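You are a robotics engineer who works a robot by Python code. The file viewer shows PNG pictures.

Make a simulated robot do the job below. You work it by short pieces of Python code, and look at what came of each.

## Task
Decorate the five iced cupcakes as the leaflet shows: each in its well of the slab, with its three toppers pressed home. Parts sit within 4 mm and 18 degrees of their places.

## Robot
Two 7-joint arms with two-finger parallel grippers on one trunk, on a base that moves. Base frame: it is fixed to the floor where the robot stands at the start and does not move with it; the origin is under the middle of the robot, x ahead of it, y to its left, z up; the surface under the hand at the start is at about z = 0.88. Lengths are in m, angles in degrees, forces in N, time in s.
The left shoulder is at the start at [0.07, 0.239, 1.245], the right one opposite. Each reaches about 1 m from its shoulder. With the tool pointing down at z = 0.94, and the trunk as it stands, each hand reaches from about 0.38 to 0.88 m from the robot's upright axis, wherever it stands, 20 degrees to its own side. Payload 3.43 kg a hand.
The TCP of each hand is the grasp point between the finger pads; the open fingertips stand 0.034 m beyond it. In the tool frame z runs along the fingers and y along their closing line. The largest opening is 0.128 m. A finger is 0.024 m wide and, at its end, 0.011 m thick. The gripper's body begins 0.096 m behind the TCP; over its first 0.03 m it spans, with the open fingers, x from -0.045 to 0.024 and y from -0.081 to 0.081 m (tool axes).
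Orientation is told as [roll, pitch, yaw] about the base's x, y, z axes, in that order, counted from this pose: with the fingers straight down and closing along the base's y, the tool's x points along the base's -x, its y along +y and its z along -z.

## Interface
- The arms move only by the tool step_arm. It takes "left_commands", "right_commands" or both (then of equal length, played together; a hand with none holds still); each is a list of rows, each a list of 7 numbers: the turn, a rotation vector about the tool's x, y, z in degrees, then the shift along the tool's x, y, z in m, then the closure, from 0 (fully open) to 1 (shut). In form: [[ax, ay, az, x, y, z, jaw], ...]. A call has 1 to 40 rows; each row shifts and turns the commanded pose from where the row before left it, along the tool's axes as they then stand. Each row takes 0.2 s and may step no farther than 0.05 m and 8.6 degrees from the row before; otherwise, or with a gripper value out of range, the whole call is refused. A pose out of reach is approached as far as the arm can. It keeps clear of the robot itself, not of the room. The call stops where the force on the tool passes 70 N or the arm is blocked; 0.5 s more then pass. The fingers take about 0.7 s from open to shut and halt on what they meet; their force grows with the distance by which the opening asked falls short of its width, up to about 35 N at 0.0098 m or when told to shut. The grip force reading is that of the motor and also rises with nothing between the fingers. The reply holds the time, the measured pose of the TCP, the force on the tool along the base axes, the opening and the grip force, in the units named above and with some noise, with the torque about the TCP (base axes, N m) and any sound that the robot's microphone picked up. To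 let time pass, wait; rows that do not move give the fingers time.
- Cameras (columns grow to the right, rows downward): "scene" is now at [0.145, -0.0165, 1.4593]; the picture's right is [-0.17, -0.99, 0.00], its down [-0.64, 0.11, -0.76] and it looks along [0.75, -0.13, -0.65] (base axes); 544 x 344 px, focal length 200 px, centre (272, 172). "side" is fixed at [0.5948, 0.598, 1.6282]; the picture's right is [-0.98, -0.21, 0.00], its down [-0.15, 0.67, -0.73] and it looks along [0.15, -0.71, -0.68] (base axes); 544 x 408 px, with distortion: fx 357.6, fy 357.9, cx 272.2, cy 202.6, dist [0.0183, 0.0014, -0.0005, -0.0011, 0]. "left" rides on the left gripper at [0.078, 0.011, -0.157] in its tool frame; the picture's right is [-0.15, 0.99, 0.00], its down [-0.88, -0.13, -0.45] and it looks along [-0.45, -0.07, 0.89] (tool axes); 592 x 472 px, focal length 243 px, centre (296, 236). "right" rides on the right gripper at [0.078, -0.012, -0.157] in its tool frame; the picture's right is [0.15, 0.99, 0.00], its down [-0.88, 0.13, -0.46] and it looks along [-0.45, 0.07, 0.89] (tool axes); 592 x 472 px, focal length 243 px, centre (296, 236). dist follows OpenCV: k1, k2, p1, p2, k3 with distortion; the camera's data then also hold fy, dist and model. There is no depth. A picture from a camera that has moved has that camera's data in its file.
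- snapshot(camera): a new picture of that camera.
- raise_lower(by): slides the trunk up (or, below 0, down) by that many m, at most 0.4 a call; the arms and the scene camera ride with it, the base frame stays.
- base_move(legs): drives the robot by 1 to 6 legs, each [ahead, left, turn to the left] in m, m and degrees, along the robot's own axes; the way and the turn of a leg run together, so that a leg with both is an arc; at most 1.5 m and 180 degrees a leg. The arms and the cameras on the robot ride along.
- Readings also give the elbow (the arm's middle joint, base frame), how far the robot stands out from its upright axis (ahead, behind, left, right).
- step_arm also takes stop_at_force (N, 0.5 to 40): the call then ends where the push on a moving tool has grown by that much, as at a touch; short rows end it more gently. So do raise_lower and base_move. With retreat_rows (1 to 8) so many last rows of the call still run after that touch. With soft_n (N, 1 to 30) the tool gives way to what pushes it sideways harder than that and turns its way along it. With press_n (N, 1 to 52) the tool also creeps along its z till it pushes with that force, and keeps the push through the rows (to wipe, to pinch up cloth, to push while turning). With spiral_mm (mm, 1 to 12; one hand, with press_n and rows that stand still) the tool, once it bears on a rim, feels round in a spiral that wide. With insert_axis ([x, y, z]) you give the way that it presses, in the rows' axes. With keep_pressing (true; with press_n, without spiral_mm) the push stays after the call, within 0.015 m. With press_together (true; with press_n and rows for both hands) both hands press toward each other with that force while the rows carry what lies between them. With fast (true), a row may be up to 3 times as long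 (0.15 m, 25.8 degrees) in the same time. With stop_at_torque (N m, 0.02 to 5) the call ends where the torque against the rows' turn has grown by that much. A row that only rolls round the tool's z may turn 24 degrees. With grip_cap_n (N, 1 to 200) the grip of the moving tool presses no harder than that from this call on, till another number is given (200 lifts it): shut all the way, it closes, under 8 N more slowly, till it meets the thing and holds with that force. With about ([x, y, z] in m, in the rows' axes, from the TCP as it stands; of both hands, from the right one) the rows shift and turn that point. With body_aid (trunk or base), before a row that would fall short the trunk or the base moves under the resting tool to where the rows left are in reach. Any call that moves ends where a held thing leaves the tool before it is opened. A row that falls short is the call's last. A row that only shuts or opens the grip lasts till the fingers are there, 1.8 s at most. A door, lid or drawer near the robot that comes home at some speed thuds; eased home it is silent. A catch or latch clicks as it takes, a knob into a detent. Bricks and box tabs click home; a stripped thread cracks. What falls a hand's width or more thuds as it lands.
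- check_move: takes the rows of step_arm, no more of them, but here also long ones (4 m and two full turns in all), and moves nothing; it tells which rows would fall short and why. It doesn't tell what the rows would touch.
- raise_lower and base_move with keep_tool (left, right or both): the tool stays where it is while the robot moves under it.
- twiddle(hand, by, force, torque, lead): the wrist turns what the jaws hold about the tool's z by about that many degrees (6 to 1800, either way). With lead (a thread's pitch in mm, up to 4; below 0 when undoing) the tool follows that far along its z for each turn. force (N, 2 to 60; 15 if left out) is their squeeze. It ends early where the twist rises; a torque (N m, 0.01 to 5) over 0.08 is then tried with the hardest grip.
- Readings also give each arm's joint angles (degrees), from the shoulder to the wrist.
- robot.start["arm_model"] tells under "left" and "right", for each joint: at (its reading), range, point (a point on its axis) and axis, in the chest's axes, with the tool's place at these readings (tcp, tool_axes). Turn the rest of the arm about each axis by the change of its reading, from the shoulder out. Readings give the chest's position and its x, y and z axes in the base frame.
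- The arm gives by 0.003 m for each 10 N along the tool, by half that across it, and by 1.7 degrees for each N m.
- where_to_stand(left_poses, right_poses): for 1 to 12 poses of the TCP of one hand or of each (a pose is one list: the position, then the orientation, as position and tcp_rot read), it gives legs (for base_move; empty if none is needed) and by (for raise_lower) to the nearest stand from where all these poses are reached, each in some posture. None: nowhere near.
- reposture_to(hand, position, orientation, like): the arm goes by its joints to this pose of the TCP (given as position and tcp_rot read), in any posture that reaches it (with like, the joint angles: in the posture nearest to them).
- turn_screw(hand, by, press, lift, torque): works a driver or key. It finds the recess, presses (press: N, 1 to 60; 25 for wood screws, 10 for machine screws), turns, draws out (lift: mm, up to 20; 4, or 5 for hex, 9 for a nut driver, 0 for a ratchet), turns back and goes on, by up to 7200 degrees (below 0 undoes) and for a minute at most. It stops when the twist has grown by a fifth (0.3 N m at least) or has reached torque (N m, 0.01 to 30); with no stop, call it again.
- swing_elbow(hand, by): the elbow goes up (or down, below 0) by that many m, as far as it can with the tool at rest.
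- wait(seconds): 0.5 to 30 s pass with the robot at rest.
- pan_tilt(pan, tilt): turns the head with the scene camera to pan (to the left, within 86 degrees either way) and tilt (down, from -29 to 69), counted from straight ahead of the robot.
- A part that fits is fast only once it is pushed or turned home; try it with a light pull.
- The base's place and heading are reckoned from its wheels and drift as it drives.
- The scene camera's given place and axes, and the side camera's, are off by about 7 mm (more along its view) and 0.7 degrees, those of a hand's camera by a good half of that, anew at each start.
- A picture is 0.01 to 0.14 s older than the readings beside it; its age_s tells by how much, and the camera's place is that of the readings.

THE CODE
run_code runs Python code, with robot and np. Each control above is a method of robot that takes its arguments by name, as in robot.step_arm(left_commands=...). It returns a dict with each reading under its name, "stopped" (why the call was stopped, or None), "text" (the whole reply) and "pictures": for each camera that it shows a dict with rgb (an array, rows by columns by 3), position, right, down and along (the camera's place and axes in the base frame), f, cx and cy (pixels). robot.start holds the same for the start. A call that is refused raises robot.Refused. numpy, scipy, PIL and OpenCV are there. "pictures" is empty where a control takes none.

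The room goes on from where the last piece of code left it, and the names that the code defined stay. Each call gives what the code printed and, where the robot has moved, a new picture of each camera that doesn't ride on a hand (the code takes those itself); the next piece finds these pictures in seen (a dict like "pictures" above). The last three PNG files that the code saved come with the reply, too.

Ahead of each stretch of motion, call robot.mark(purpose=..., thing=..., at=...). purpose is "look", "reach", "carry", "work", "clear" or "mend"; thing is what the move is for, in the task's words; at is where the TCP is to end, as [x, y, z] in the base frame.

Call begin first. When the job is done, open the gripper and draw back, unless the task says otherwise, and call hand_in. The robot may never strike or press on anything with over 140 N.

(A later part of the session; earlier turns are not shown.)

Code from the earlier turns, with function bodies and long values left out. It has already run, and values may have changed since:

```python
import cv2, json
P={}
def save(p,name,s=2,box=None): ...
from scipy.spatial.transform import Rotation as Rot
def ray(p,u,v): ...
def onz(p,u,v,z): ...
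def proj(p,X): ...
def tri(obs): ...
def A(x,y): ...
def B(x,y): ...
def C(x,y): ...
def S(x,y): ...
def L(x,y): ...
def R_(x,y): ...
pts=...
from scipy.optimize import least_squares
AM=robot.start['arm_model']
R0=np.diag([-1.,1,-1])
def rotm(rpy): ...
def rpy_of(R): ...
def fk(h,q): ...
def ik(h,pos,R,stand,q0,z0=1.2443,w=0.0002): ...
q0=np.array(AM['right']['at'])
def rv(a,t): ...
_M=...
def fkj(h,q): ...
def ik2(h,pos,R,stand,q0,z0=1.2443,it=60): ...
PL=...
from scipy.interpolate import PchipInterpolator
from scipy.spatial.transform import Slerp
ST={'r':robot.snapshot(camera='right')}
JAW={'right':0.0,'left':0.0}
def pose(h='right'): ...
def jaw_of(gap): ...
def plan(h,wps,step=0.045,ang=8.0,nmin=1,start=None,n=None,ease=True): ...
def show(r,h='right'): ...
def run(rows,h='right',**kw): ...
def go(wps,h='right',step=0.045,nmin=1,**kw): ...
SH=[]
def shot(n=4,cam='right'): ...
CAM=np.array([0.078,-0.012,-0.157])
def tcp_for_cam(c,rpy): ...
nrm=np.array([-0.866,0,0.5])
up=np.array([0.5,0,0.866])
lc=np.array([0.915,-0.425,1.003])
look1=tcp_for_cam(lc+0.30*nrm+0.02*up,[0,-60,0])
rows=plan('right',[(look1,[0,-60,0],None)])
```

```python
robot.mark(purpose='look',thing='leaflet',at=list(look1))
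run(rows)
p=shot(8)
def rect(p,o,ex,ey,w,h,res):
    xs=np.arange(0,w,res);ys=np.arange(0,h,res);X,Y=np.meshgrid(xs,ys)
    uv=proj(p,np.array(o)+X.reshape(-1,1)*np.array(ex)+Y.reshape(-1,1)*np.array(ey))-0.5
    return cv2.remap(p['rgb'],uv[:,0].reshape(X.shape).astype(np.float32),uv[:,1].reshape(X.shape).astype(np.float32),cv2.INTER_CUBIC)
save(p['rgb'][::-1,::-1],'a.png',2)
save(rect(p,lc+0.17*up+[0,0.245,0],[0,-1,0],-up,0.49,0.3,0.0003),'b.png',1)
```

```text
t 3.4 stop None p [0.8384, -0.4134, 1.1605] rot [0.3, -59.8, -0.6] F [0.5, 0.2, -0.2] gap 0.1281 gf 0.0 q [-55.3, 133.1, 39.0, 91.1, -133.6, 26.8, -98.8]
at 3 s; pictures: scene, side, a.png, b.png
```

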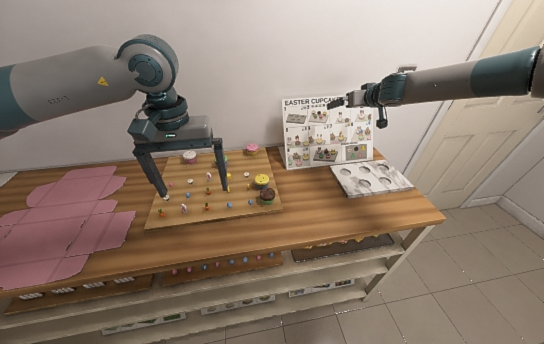

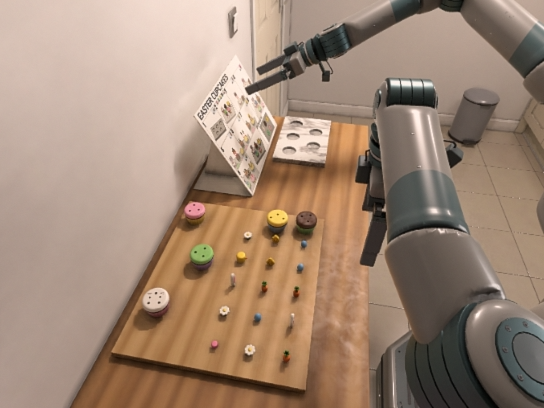

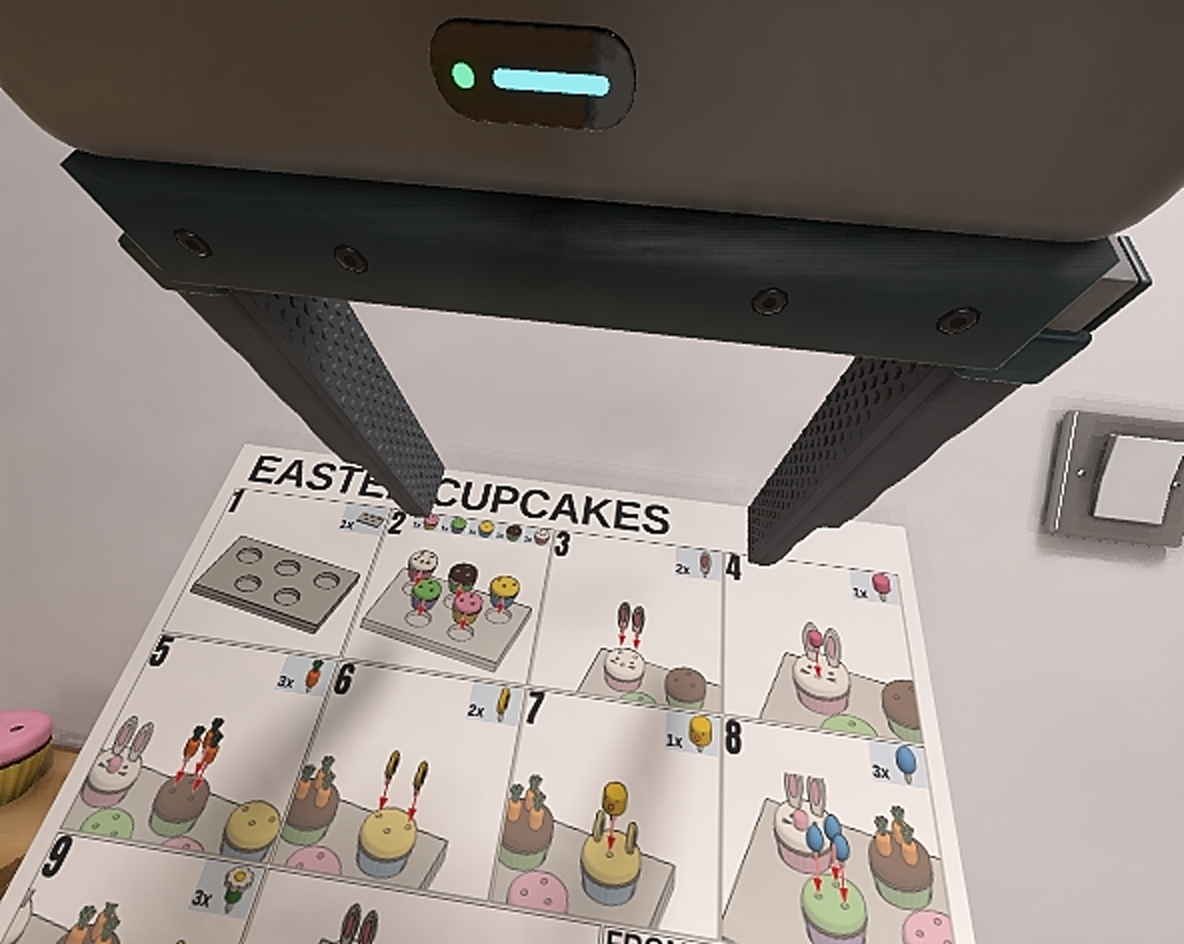

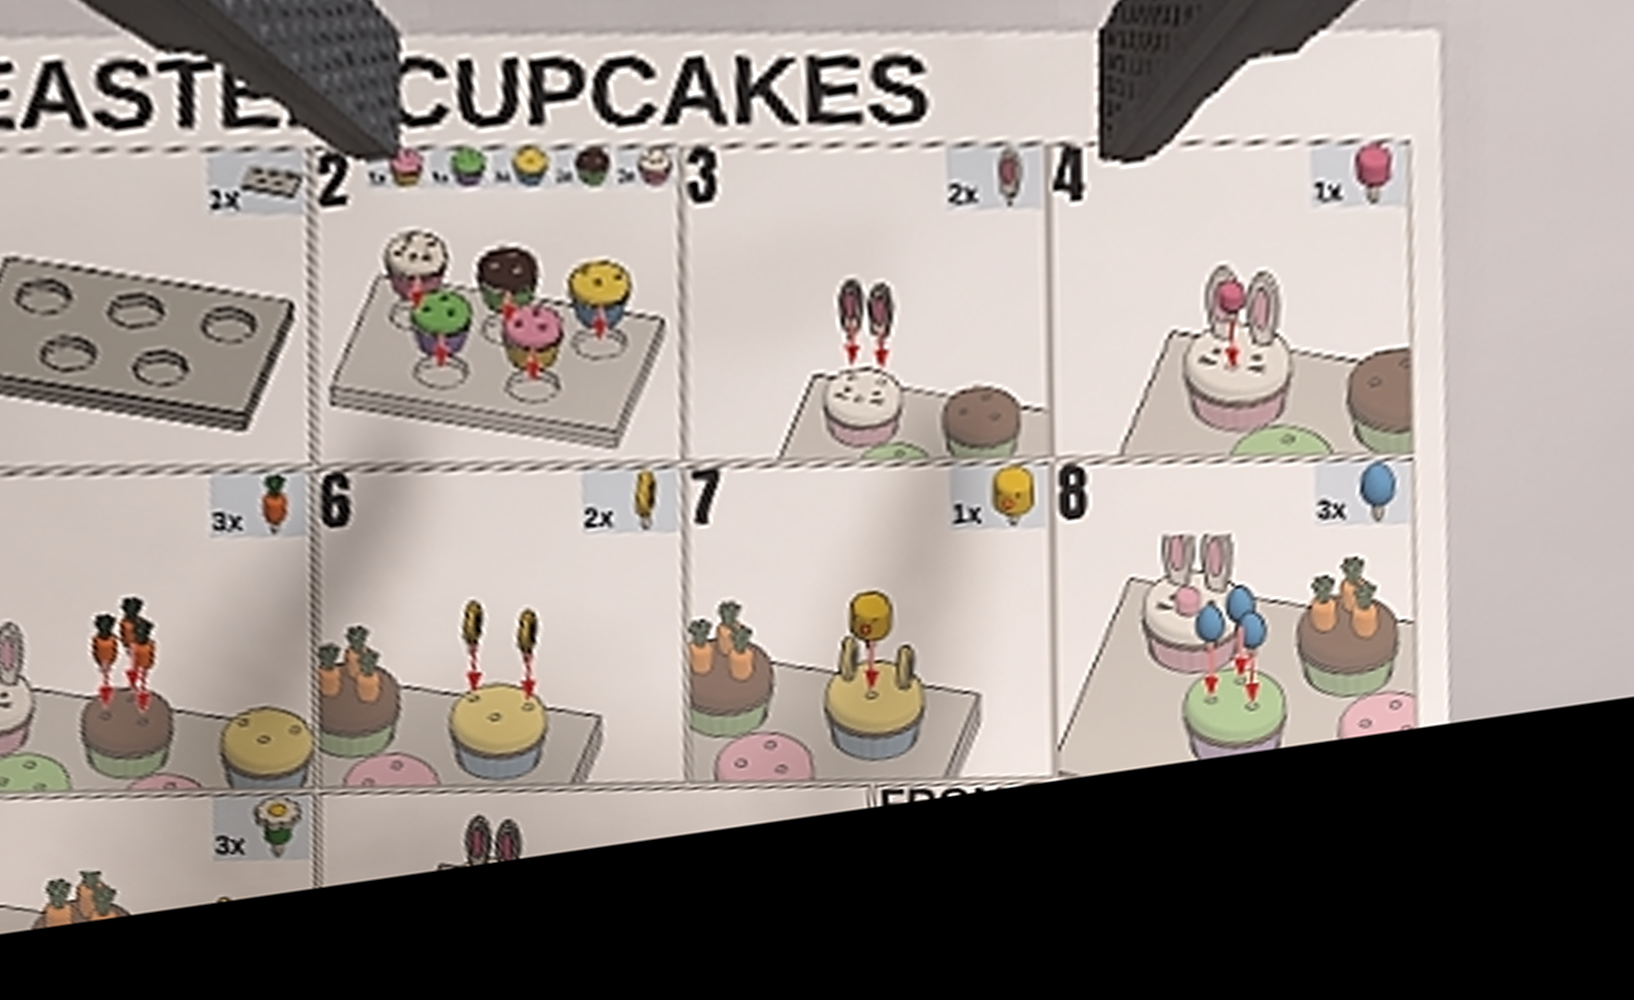

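```python
def Fl(p,x,y): return (p,(1184-x)/2,(944-y)/2)
print(tri(pts['lfTL']+[Fl(p,246,444)]),tri(pts['lfTR']+[Fl(p,905,527)]))
print(tri([A(97,153),Fl(p,246,444)]),tri([A(822,105),Fl(p,905,527)]))
print(tri([C(62,460),Fl(p,246,444)]),tri([C(357,33),Fl(p,905,527)]))
lc2=np.array([0.897,-0.41,1.008])
c2=lc2+0.25*nrm-0.075*up+[0,-0.07,0]
look2=tcp_for_cam(c2,[0,-54,0]);print(c2,look2)
tip=look2+rotm([0,-54,0])[:,2]*0.034;print('clear',(tip-lc2)@nrm)
rows=plan('right',[(look2,[0,-54,0],None)],nmin=4);print(len(rows))
print(robot.check_move(right_commands=rows)['text'])
```

```text
(array([ 0.9672, -0.1897,  1.1468]), [0.0135, 0.0104, 0.0119]) (array([ 0.9873, -0.6192,  1.1437]), [0.0119, 0.0018, 0.0105])
(array([ 0.9441, -0.1968,  1.1511]), [0.0062, 0.0062]) (array([ 0.9561, -0.6   ,  1.1504]), [0.0102, 0.0102])
(array([ 0.9707, -0.1755,  1.1476]), [0.0054, 0.0054]) (array([ 0.9862, -0.6077,  1.1456]), [0.0024, 0.0024])
[ 0.643 -0.48   1.068] [ 0.8159 -0.468   1.0389]
clear 0.05188718799325717
4
every row is in reach
at 3 s; pictures: scene, side
```

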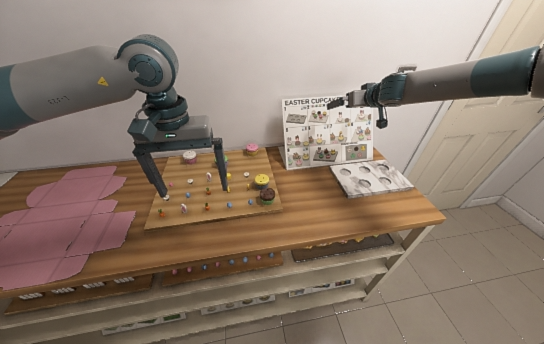

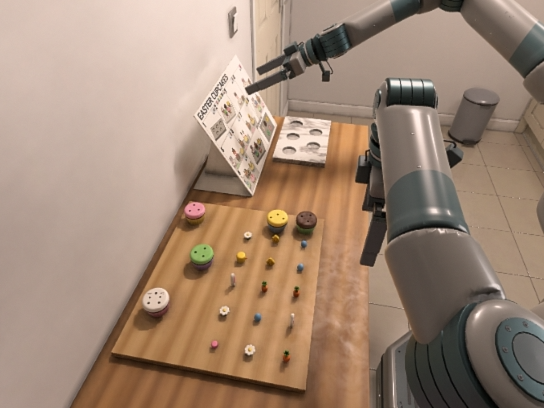

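```python
robot.mark(purpose='look',thing='leaflet',at=list(look2))
run(rows)
p=shot(12)
save(p['rgb'][::-1,::-1],'a.png',2)
save(rect(p,lc2+0.0*up+[0,0.245,0],[0,-1,0],-up,0.49,0.2,0.0003),'b.png',1)
save(rect(p,lc2-0.04*up+[0,-0.04,0],[0,-1,0],-up,0.19,0.14,0.00014),'c.png',1)
```

```text
t 4.8 stop None p [0.8168, -0.4677, 1.0377] rot [-0.2, -54.2, 0.6] F [-0.1, -0.6, 0.1] gap 0.1281 gf 0.2 q [-64.9, 128.7, 37.4, 88.0, -140.2, 20.6, -97.6]
at 5 s; pictures: scene, side, a.png, b.png, c.png
```

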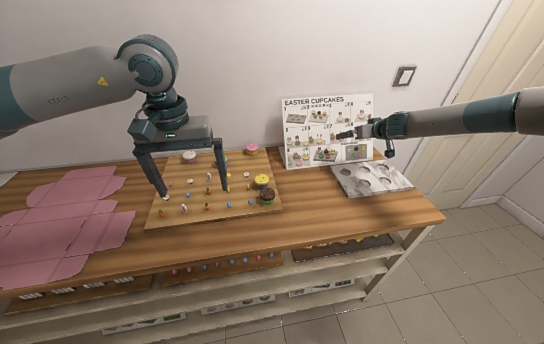

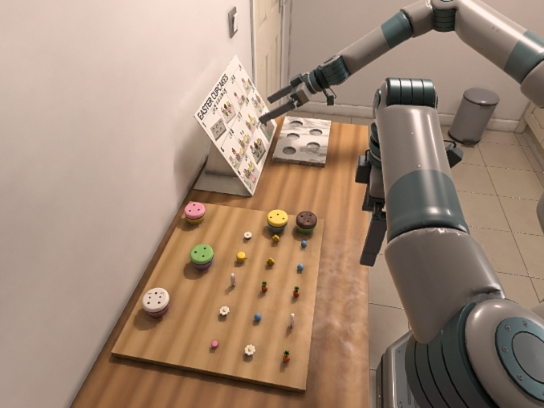

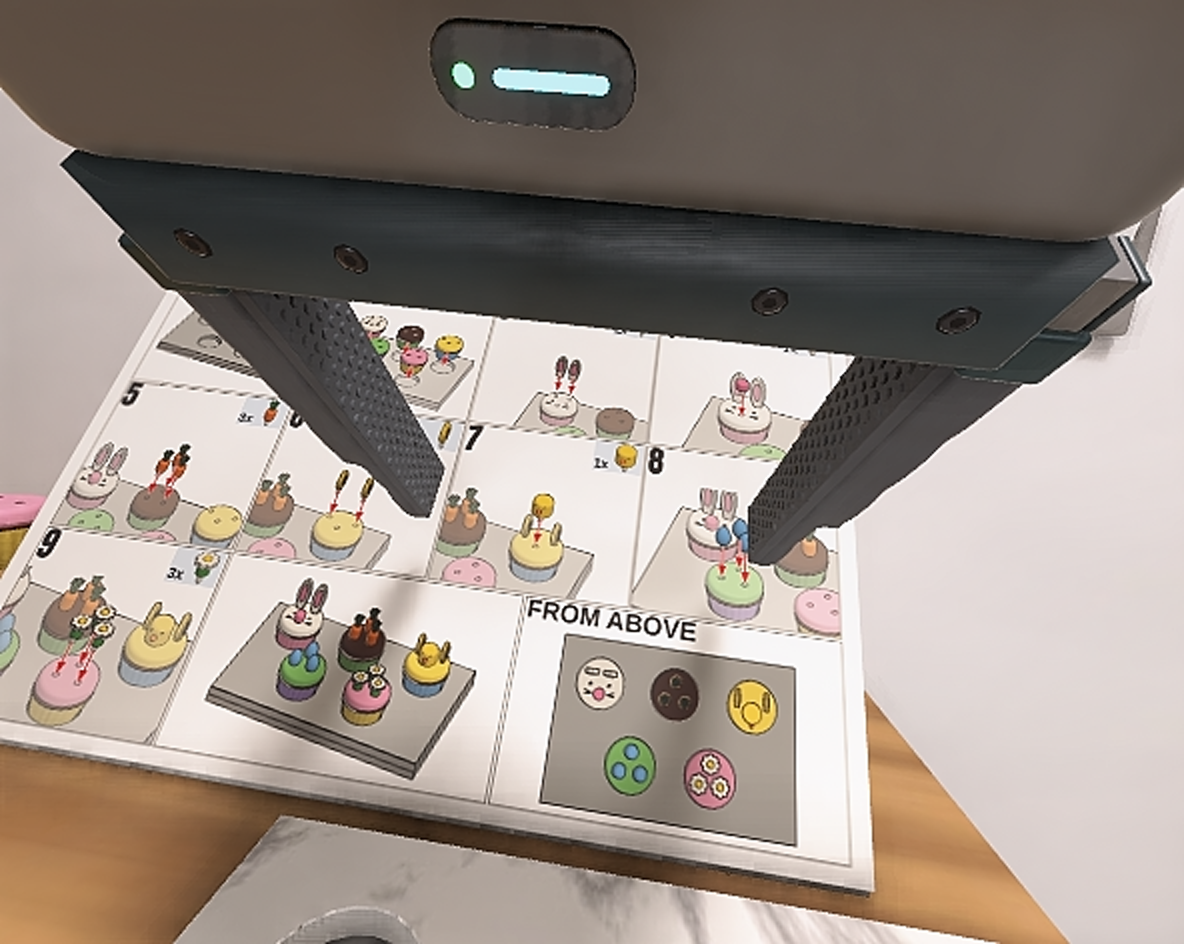

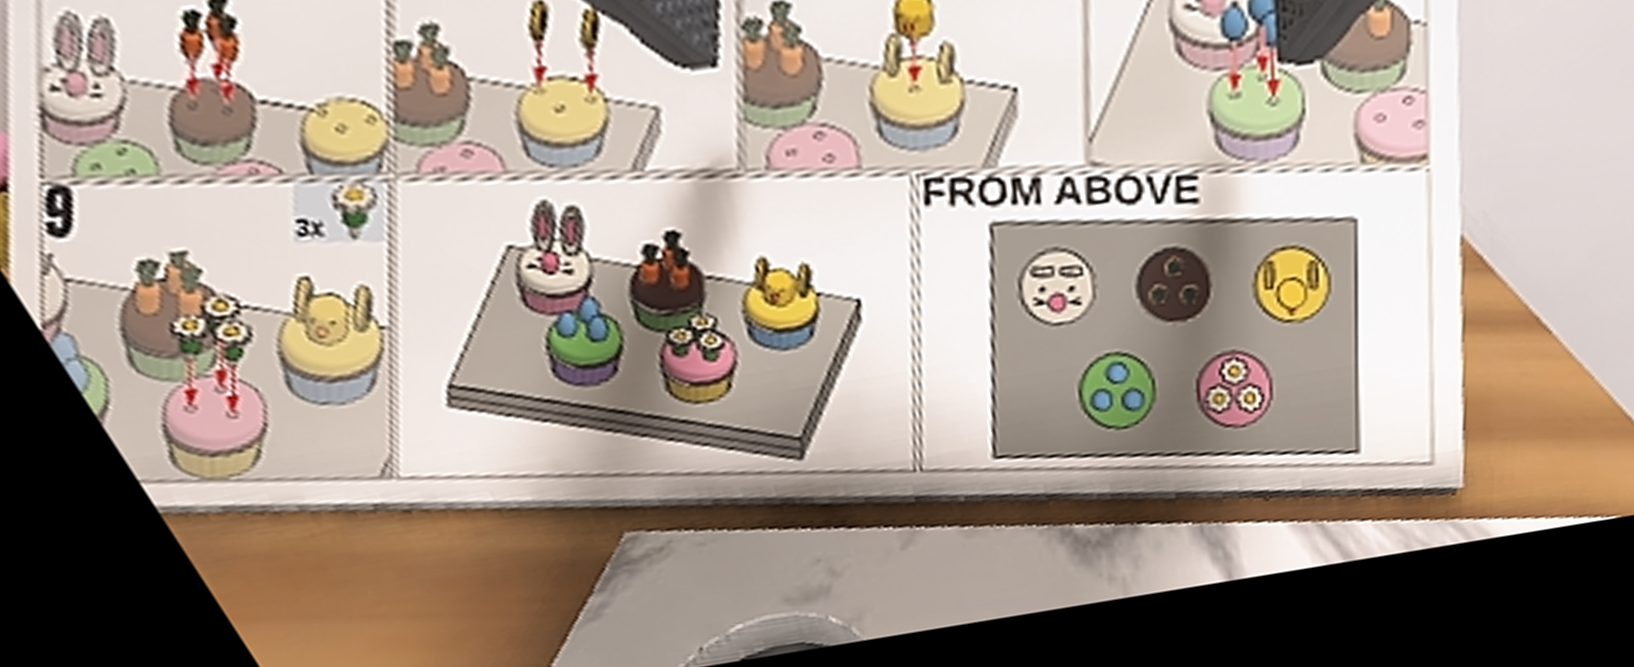

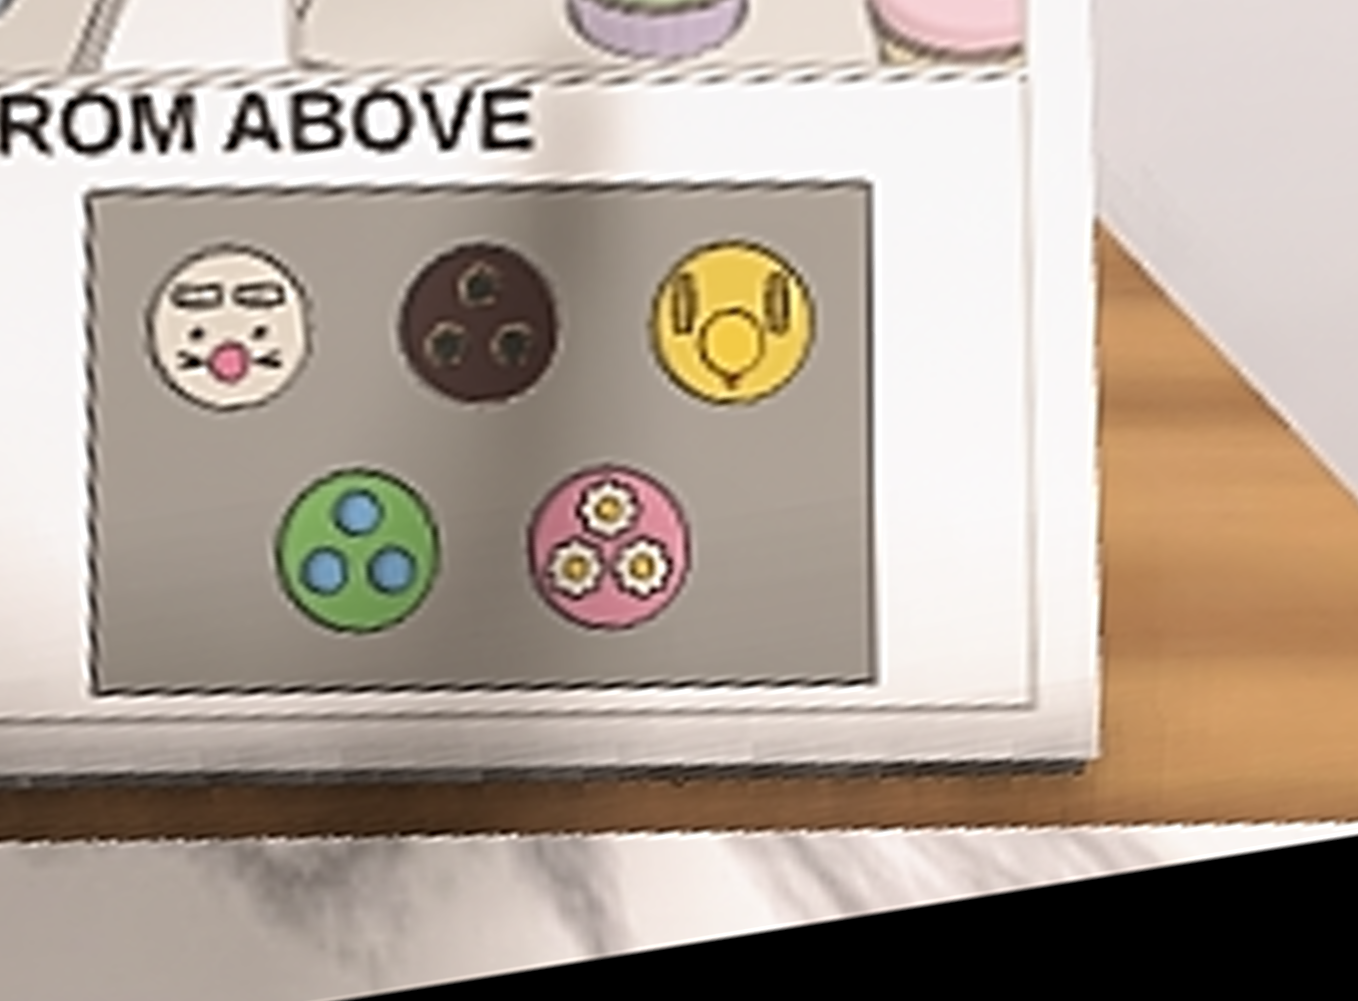

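```python
qs=[90,50,-95,95,88,-85,60]
PL=[('white',[0.935,0.225,0.945],[[0,0,0],[0,-15,0],[10,-15,0]]),('pink',[0.955,-0.055,0.945],[[0,0,0],[0,-12,0]]),('green',[0.88,0.086,0.945],[[0,0,0]]),('car3',[0.63,0.286,0.935],[[0,0,0],[0,0,60]]),('nose',[0.78,0.29,0.935],[[0,0,0]]),('brown',[0.64,-0.085,0.935],[[0,0,0]]),('ear2',[0.63,0.21,0.95],[[0,0,90]]),('wBR',[0.76,-0.645,0.98],[[0,0,0],[0,0,90]]),('wBL',[0.755,-0.44,0.97],[[0,0,90],[0,0,-90]]),('wFL',[0.67,-0.48,0.97],[[0,0,0],[0,0,60]]),('wFR',[0.675,-0.59,0.97],[[0,0,0],[0,0,60]])]
for stand in [(0.15,0.07,0),(0.145,0.08,8)]:
    print(stand)
    for nm,p_,os in PL:
      for o in os:
        q,e,el,m=ik2('right',p_,rotm(o),stand,qs);print('  ',nm,o,q.round(),round(e,3),el.round(2),round(m))
```

```text
(0.15, 0.07, 0)
   white [0, 0, 0] [ 84. -23. -90.   7.  87. -86.  33.] 0.073 [ 0.62 -0.02  1.21] 0
   white [0, -15, 0] [ 83. -21. -86.  22.  71. -76.  45.] 0.0 [0.61 0.02 1.2 ] 2
   white [10, -15, 0] [ 81. -11. -85.  39.  75. -71.  49.] 0.0 [ 0.63 -0.05  1.19] 12
   pink [0, 0, 0] [ 85.   9. -91.  39.  88. -85.  31.] 0.0 [ 0.65 -0.2   1.21] 30
   pink [0, -12, 0] [ 84.  17. -89.  60.  77. -77.  45.] 0.0 [ 0.64 -0.26  1.2 ] 38
   green [0, 0, 0] [ 86.   4. -95.  56.  90. -84.  53.] 0.0 [ 0.65 -0.16  1.22] 27
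   car3 [0, 0, 0] [ 86. -12. -97.  84.  87. -83.  96.] 0.0 [ 0.64 -0.05  1.21] 11
   car3 [0, 0, 60] [ 86. -12. -98.  84.  87. -83.  36.] 0.0 [ 0.64 -0.05  1.21] 11
   nose [0, 0, 0] [ 84. -18. -93.  49.  87. -85.  67.] 0.0 [ 0.62 -0.01  1.2 ] 5
   brown [0, 0, 0] [  87.   39. -100.  123.   82.  -82.   84.] 0.0 [ 0.58 -0.41  1.22] 21
   ear2 [0, 0, 90] [ 90.  -2. -99.  97.  89. -81.   9.] 0.0 [ 0.65 -0.12  1.24] 21
   wBR [0, 0, 0] [ 87.  64. -90.  51.  91. -87. -13.] 0.0 [ 0.44 -0.54  1.23] 28
   wBR [0, 0, 90] [  87.   64.  -90.   51.   91.  -87. -103.] 0.0 [ 0.44 -0.54  1.23] 28
   wBL [0, 0, 90] [ 88.  65. -93.  88.  89. -85. -67.] 0.0 [ 0.43 -0.54  1.24] 30
   wBL [0, 0, -90] [ 87.  65. -93.  88.  89. -85. 113.] 0.0 [ 0.43 -0.54  1.24] 30
   wFL [0, 0, 0] [ 84.  77. -89. 100.  88. -86.  22.] 0.0 [ 0.35 -0.58  1.23] 29
   wFL [0, 0, 60] [ 84.  77. -89. 100.  88. -86. -38.] 0.0 [ 0.35 -0.58  1.23] 29
   wFR [0, 0, 0] [ 82.  79. -87.  83.  89. -86.   4.] 0.0 [ 0.34 -0.58  1.23] 29
   wFR [0, 0, 60] [ 82.  79. -87.  83.  89. -86. -56.] 0.0 [ 0.34 -0.58  1.23] 29
(0.145, 0.08, 8)
   white [0, 0, 0] [ 85. -19. -84.   2.  82. -85.  29.] 0.016 [0.64 0.03 1.21] 0
   white [0, -15, 0] [ 83.  -2. -89.  47.  72. -78.  59.] 0.0 [ 0.66 -0.04  1.2 ] 21
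   white [10, -15, 0] [ 81.   4. -85.  55.  73. -72.  58.] 0.0 [ 0.67 -0.09  1.18] 27
   pink [0, 0, 0] [ 86.  24. -93.  54.  90. -84.  38.] 0.0 [ 0.67 -0.23  1.22] 31
   pink [0, -12, 0] [ 84.  31. -90.  70.  77. -78.  49.] 0.0 [ 0.66 -0.28  1.2 ] 37
   green [0, 0, 0] [ 87.  17. -96.  68.  90. -83.  59.] 0.0 [ 0.68 -0.18  1.22] 32
   car3 [0, 0, 0] [ 88.  -1. -99.  93.  88. -81. 102.] 0.0 [ 0.67 -0.05  1.22] 22
   car3 [0, 0, 60] [ 88.  -1. -99.  93.  88. -81.  42.] 0.0 [ 0.67 -0.05  1.23] 22
   nose [0, 0, 0] [ 86.  -4. -96.  63.  89. -83.  75.] 0.0 [ 0.66 -0.02  1.21] 19
   brown [0, 0, 0] [ 85.  51. -98. 128.  81. -83.  86.] 0.0 [ 0.58 -0.41  1.22] 16
   ear2 [0, 0, 90] [  91.    9. -100.  105.   88.  -80.   14.] 0.0 [ 0.68 -0.12  1.25] 32
   wBR [0, 0, 0] [ 84.  76. -87.  53.  90. -87. -15.] 0.0 [ 0.44 -0.53  1.23] 28
   wBR [0, 0, 90] [  84.   76.  -87.   53.   91.  -87. -105.] 0.0 [ 0.44 -0.53  1.23] 28
   wBL [0, 0, 90] [ 84.  77. -88.  91.  89. -86. -68.] 0.0 [ 0.43 -0.53  1.23] 29
   wBL [0, 0, -90] [ 83.  77. -88.  91.  89. -86. 112.] 0.0 [ 0.43 -0.53  1.23] 29
   wFL [0, 0, 0] [ 73.  90. -79. 102.  89. -84.  20.] 0.0 [ 0.34 -0.56  1.24] 31
   wFL [0, 0, 60] [ 74.  90. -80. 102.  89. -84. -40.] 0.0 [ 0.34 -0.56  1.24] 31
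   wFR [0, 0, 0] [ 72.  90. -79.  84.  91. -84.   1.] 0.0 [ 0.34 -0.56  1.24] 31
   wFR [0, 0, 60] [ 73.  90. -80.  84.  91. -84. -59.] 0.0 [ 0.34 -0.56  1.24] 31
at 5 s; pictures: none, as the robot has not moved
```

```python
sdp=shot(12,'side')
ims=[]
for nm,uv in [('white',S(197,803)),('green',S(335,668)),('pink',S(314,537)),('yellow',S(562,563)),('brown',S(649,565))]:
    c=onz(*uv,0.935);print(nm,c)
    ims.append(rect(sdp,c+[0.045,0.045,0],[0,-1,0],[-1,0,0],0.09,0.09,0.0003)[:300,:300])
save(np.hstack(ims),'a.png',1)
save(sdp,'b.png',7,(195,205,325,375))
stand=(0.148,0.07,4)
qs=[85,50,-98,125,-98,82,-96]
for nm,p_,os in [('white',[0.935,0.225,0.945],[[0,-15,20]]),('pink',[0.955,-0.055,0.945],[[0,0,0],[0,-12,0]]),('brown',[0.64,-0.085,0.935],[[0,0,0],[0,0,-90]]),('car3',[0.63,0.286,0.935],[[0,0,-60],[0,0,-120]]),('wing',[0.715,0.06,0.935],[[0,0,180]]),('wBR',[0.76,-0.645,0.98],[[0,0,-30],[0,0,180]]),('wFR',[0.675,-0.59,0.97],[[0,0,-60]])]:
    for o in os:
        q,e,el,m=ik2('right',p_,rotm(o),stand,qs[:6]+[-120-o[2] if o[2]<100 else 40]);print('  ',nm,o,q.round(),round(e,3),el.round(2),round(m))
```

```text
white [0.9372 0.2297 0.935 ]
green [0.883  0.0894 0.935 ]
pink [ 0.9563 -0.0522  0.935 ]
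yellow [ 0.7254 -0.068   0.935 ]
brown [ 0.6482 -0.0822  0.935 ]
   white [0, -15, 20] [  86.   -8.  -96.   41.  -97.   71. -145.] 0.0 [ 0.65 -0.04  1.21] 15
   pink [0, 0, 0] [  87.   16.  -96.   47.  -88.   83. -145.] 0.0 [ 0.66 -0.22  1.22] 27
   pink [0, -12, 0] [  87.   23.  -97.   66.  -98.   74. -132.] 0.0 [ 0.65 -0.27  1.22] 40
   brown [0, 0, 0] [  87.   44. -100.  126.  -98.   81.  -94.] 0.0 [ 0.58 -0.41  1.23] 18
   brown [0, 0, -90] [  87.   44. -100.  126.  -98.   82.   -4.] 0.0 [ 0.58 -0.41  1.23] 18
   car3 [0, 0, -60] [  88.   -7. -100.   88.  -91.   80.  -21.] 0.0 [ 0.65 -0.05  1.23] 16
   car3 [0, 0, -120] [  88.   -7. -100.   88.  -91.   80.   39.] 0.0 [ 0.65 -0.05  1.23] 16
   wing [0, 0, 180] [  89.   22. -101.  103.  -93.   79.   85.] 0.0 [ 0.65 -0.27  1.24] 36
   wBR [0, 0, -30] [  87.   70.  -91.   54.  -89.   86. -162.] 0.0 [ 0.44 -0.54  1.24] 10
   wBR [0, 0, 180] [ 88.  70. -92.  54. -88.  86. -12.] 0.0 [ 0.44 -0.54  1.24] 29
   wFR [0, 0, -60] [  79.   85.  -84.   84.  -90.   85. -116.] 0.0 [ 0.34 -0.58  1.24] 30
at 5 s; pictures: a.png, b.png
```

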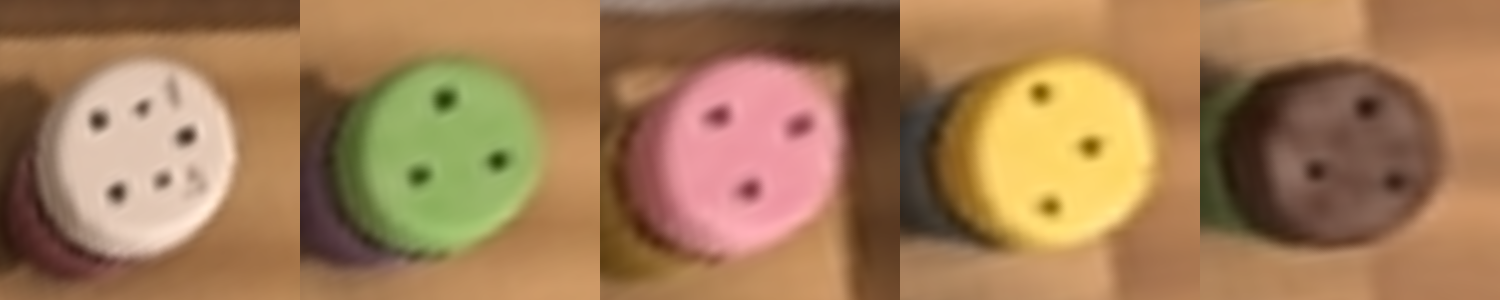

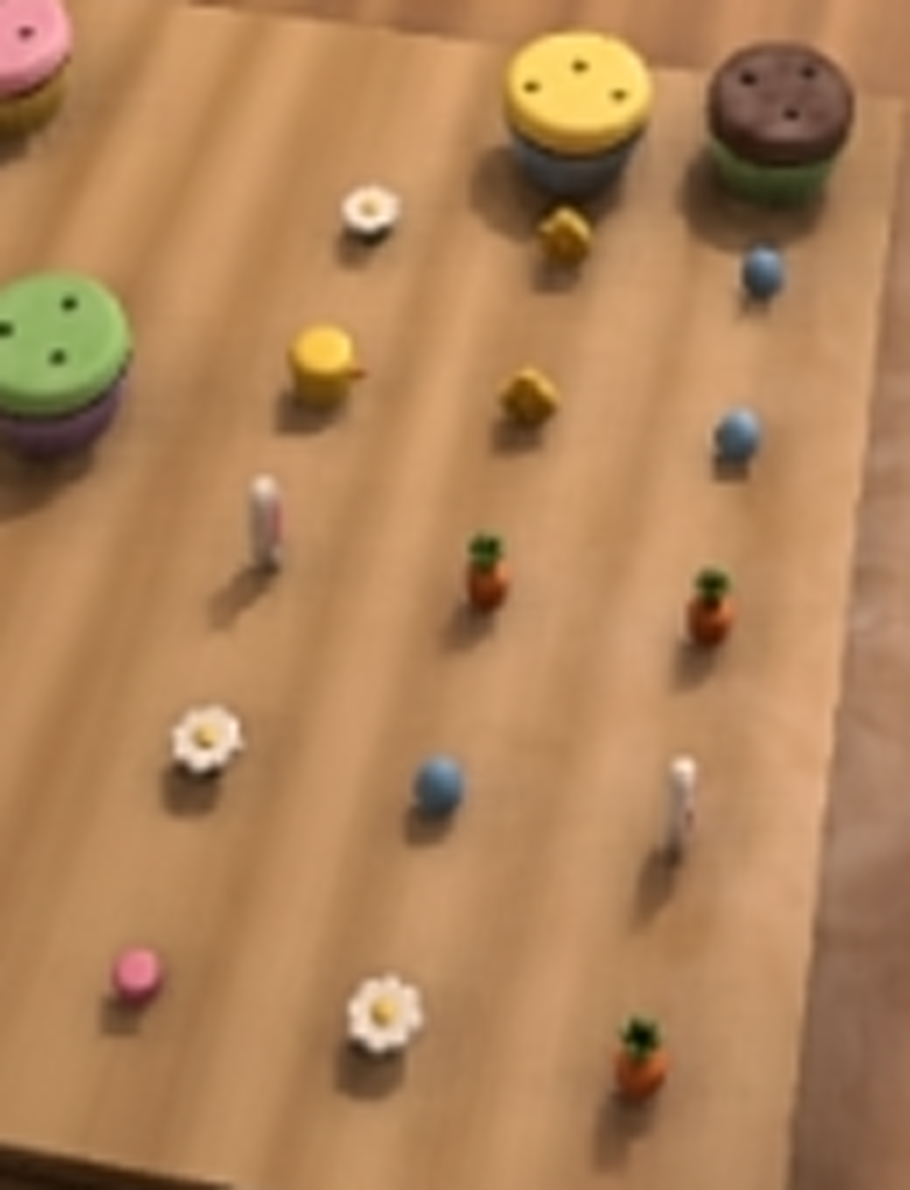

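```python
tR=[0.62,-0.47,1.14];tL=[0.34,0.49,1.15]
rl=plan('left',[(tL,[0,0,20],None)]);rr=plan('right',[(tR,[0,-22,-15],None)],n=len(rl))
print(len(rl),len(rr));t=robot.check_move(left_commands=rl,right_commands=rr)['text'];print(t)
qa=ik2('right',tR,rotm([0,-22,-15]),(0,0,0),ST['r']['right_joint angles'])[0];print(qa)
tB=[0.53,-0.2,1.13]
qb=ik2('right',tB,rotm([0,0,-34]),(0,0,0),qs)[0];print(qb)
for s in np.linspace(0,1,9):
    p_,R_m,pp,_=fkj('right',qa+(qb-qa)*s);print(p_+[0.005,0,1.244],rpy_of(R_m).round(),pp[3]+[0.005,0,1.244])
if 'every row' in t:
    robot.mark(purpose='reach',thing='yellow cupcake',at=[0.722,-0.07,0.945])
    r=robot.step_arm(left_commands=rl,right_commands=rr);ST['r']=r;show(r);show(r,'left')
    p=shot(6);save(p['rgb'][::-1,::-1],'a.png',2)
```

```text
10 10
every row is in reach
[ -33.9605  123.6405   28.7529  105.6046  -83.1607   59.4765 -127.8937]
[ 114.0254   42.725  -102.6524  114.7066  -72.2566   86.4906  -76.5363]
[ 0.6175 -0.4716  1.1397] [ -0. -22. -15.] [ 0.2335 -0.5865  1.4372]
[ 0.5523 -0.5586  1.1389] [  8. -19. -35.] [ 0.148  -0.6286  1.4077]
[ 0.5056 -0.5802  1.0997] [ 16. -11. -49.] [ 0.0976 -0.6559  1.3437]
[ 0.4945 -0.5418  1.0524] [ 22.   1. -55.] [ 0.0941 -0.667   1.2686]
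[ 0.5099 -0.4611  1.0255] [ 25.  11. -53.] [ 0.136  -0.6618  1.2081]
[ 0.5297 -0.3633  1.0291] [ 25.  17. -46.] [ 0.2088 -0.6409  1.1838]
[ 0.5378 -0.275   1.0547] [ 21.  17. -39.] [ 0.2897 -0.6063  1.2069]
[ 0.5338 -0.2174  1.0891] [ 12.  11. -35.] [ 0.3538 -0.5604  1.2755]
[ 0.5275 -0.2016  1.1297] [ -0.   0. -34.] [ 0.3803 -0.5059  1.3764]
t 8.1 stop None p [0.6196, -0.4698, 1.1412] rot [0.0, -21.9, -15.0] F [-0.7, 0.9, -0.5] gap 0.1281 gf 0.0 q [-28.5, 131.3, 16.6, 105.6, -76.0, 49.8, -130.0]
t 8.1 stop None p [0.3357, 0.4917, 1.1498] rot [-0.1, 0.0, 20.4] F [0.6, 0.6, -0.5] gap 0.1281 gf 0.0 q [99.7, 93.0, -72.2, 130.2, -71.9, 110.9, -119.2]
at 8 s; pictures: scene, side, a.png
```

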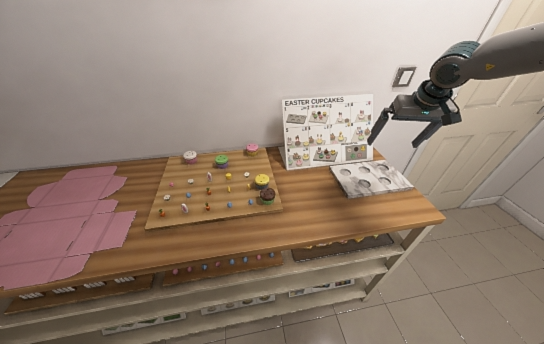

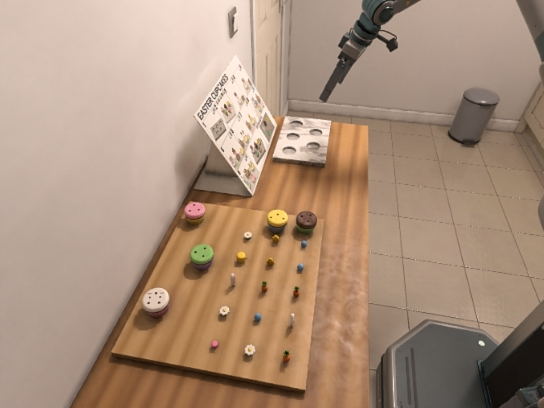

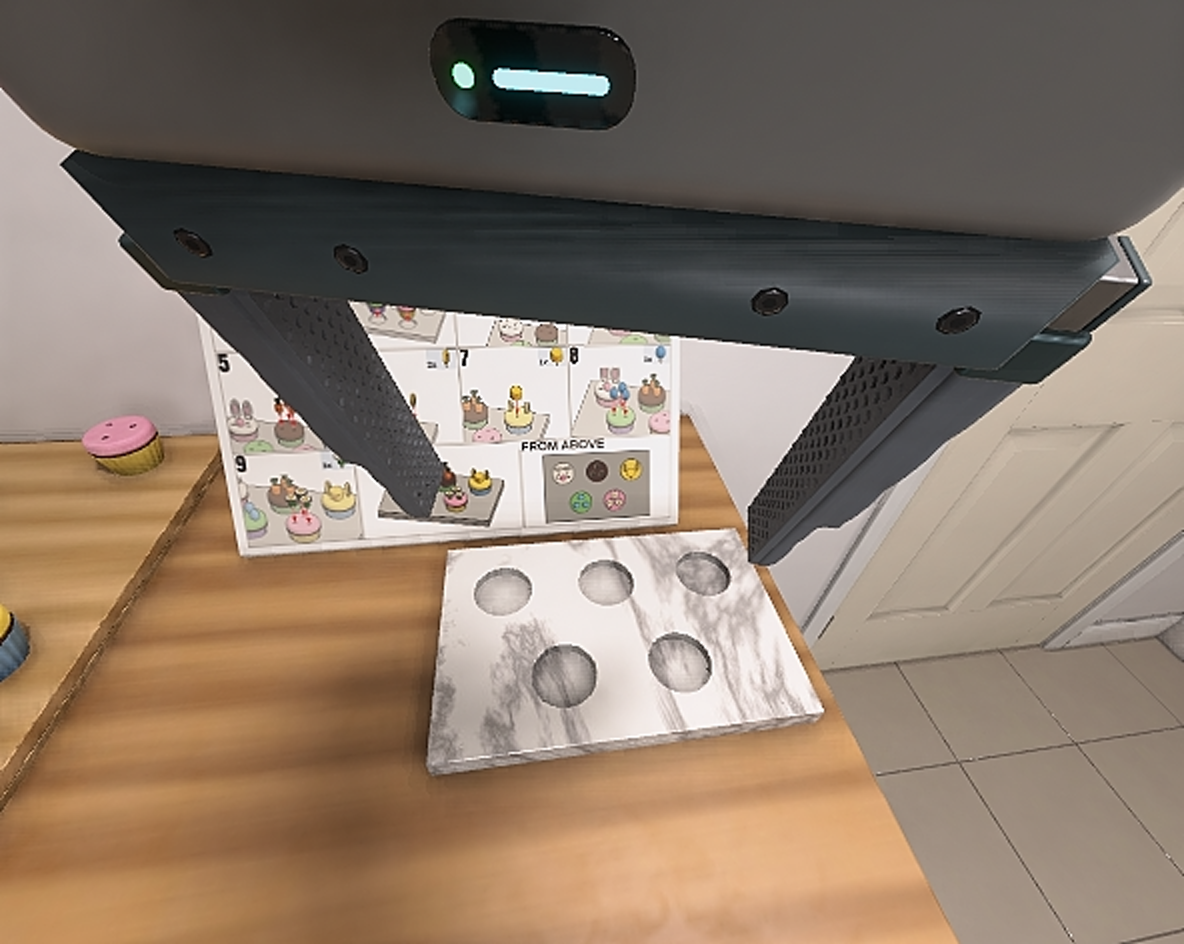

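```python
sc0=shot(8,'scene');sd0=shot(8,'side')
print(onz(sd0,380,390,0.1),onz(sd0,380,390,0.2))
robot.mark(purpose='reach',thing='yellow cupcake',at=[0.722,-0.07,0.945])
r=robot.reposture_to(hand='right',position=[0.55,-0.17,1.10],orientation=[0,0,-34],like=[95,42,-98,118,-88,85,-80]);ST['r']=r;show(r);print(r['text'])
```

```text
[ 0.2873 -0.016   0.1   ] [0.3074 0.0241 0.2   ]
t 15.3 stop None p [0.5496, -0.1692, 1.1003] rot [0.0, 0.1, -33.8] F [1.3, -0.2, -0.3] gap 0.1281 gf 0.1 q [101.0, 38.9, -90.1, 111.6, -79.6, 93.0, -73.2]
t: 15.3
left_position: [0.3356, 0.4921, 1.1496]
left_tcp_rot: [-0.1, 0.0, 20.4]
left_contact_force: [-0.2, 0.2, 0.7]
left_ft_torque: [0.0, 0.0, -0.01]
left_finger_gap: 0.1281
left_grip_force: 0.0
left_joint angles: [106.6, 93.0, -78.8, 130.4, -71.9, 111.2, -119.0]
left_elbow: [0.0774, 0.6699, 1.2554]
right_position: [0.5496, -0.1692, 1.1003]
right_tcp_rot: [0.0, 0.1, -33.8]
right_contact_force: [1.3, -0.2, -0.3]
right_ft_torque: [0.02, 0.03, 0.01]
right_finger_gap: 0.1281
right_grip_force: 0.1
right_joint angles: [101.0, 38.9, -90.1, 111.6, -79.6, 93.0, -73.2]
right_elbow: [0.418, -0.4838, 1.3119]
trunk travel left (down, up): [-0.725, 0.215]
robot x, y, heading: [-0.0024, -0.0026, 0.1]
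stands out: [0.606, 0.299, 0.744, 0.55]
chest position: [0.004, 0.0012, 1.2463]
chest axes: [[1.0, 0.0, -0.003], [0.0, 1.0, -0.0011], [0.003, 0.0011, 1.0]]
head pan, tilt: [-9.9, 40.1]
at 15 s; pictures: scene, side
```

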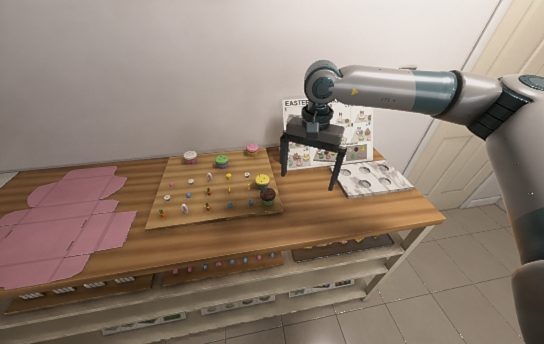

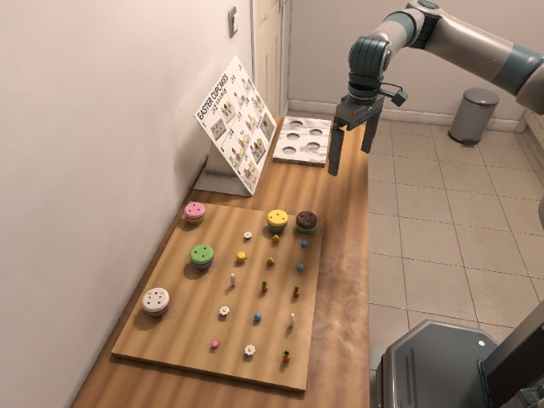

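```python
p=shot(6)
im=p['rgb'].copy();im=cv2.resize(im,None,fx=2,fy=2,interpolation=cv2.INTER_CUBIC)
save(im[::-1,::-1],'a.png',1)
im=cv2.resize(P['right']['rgb'],None,fx=3,fy=3,interpolation=cv2.INTER_CUBIC)
for x,z,col in [(0.48,0.15,(255,0,0)),(0.44,0.15,(0,0,255))]:
    uv=proj(P['right'],[[x,-0.68,z],[x,0.6,z]])*3;cv2.line(im,tuple(uv[0].astype(int)),tuple(uv[1].astype(int)),col,1)
save(im[200:700,200:],'b.png',1)
```

```text
at 15 s; pictures: a.png, b.png
```

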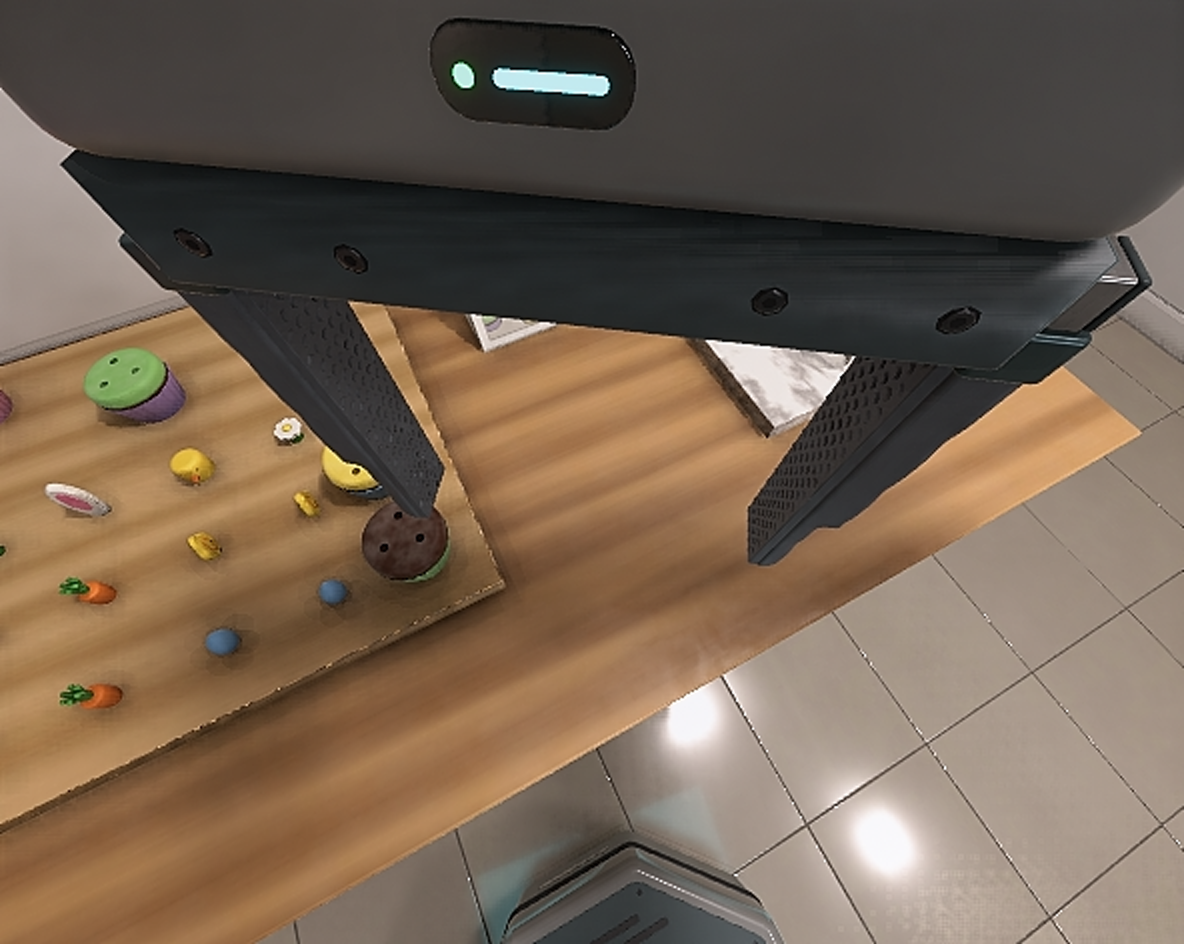

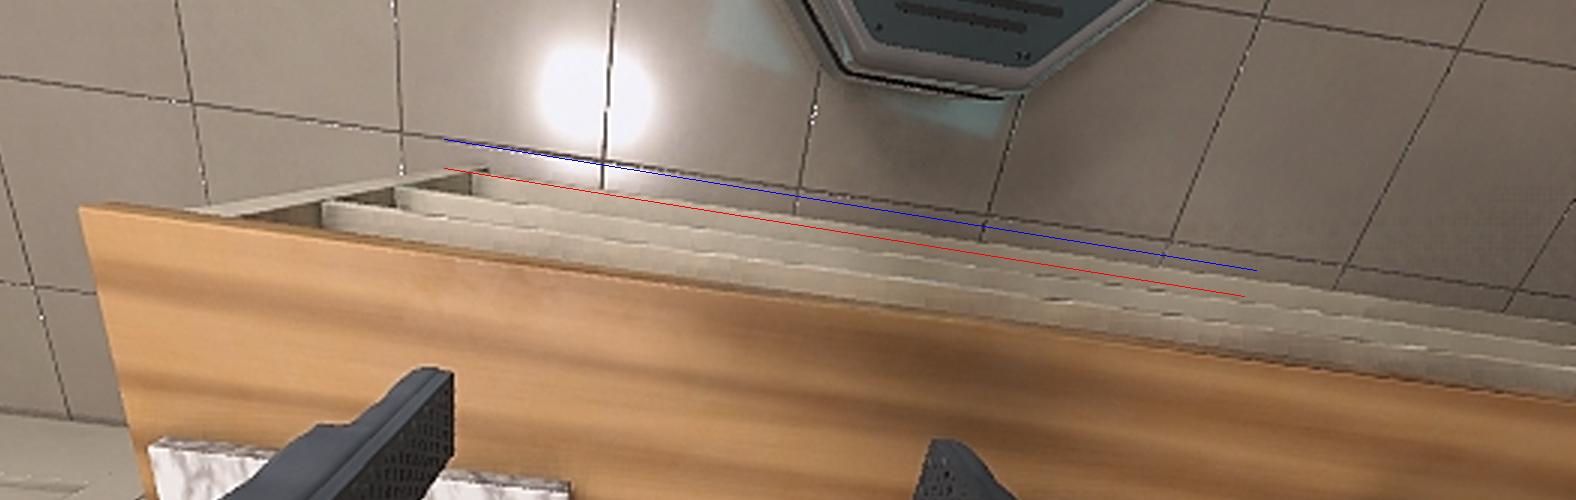

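```python
r=robot.base_move(legs=[[0.139,0.064,5.5]]);ST['r']=r;show(r);print(r['robot x, y, heading'],r['chest position'],r['text'][:200])
p=shot(8);save(p['rgb'][::-1,::-1],'a.png',2)
```

```text
t 17.2 stop None p [0.703, -0.0442, 1.0993] rot [-0.1, 0.2, -28.4] F [-0.2, 0.6, 0.7] gap 0.1281 gf 0.0 q [100.9, 38.9, -90.1, 111.5, -79.6, 93.0, -73.2]
[0.1372, 0.0689, 5.6] [0.1426, 0.0735, 1.2457] t: 17.2
left_position: [0.4271, 0.5925, 1.148]
left_tcp_rot: [0.0, 0.2, 25.6]
left_contact_force: [0.5, 1.2, -0.5]
left_ft_torque: [0.0, -0.04, 0.01]
left_finger_gap: 0.1281
left_grip_force: 0.1
left_
at 17 s; pictures: scene, side, a.png
```

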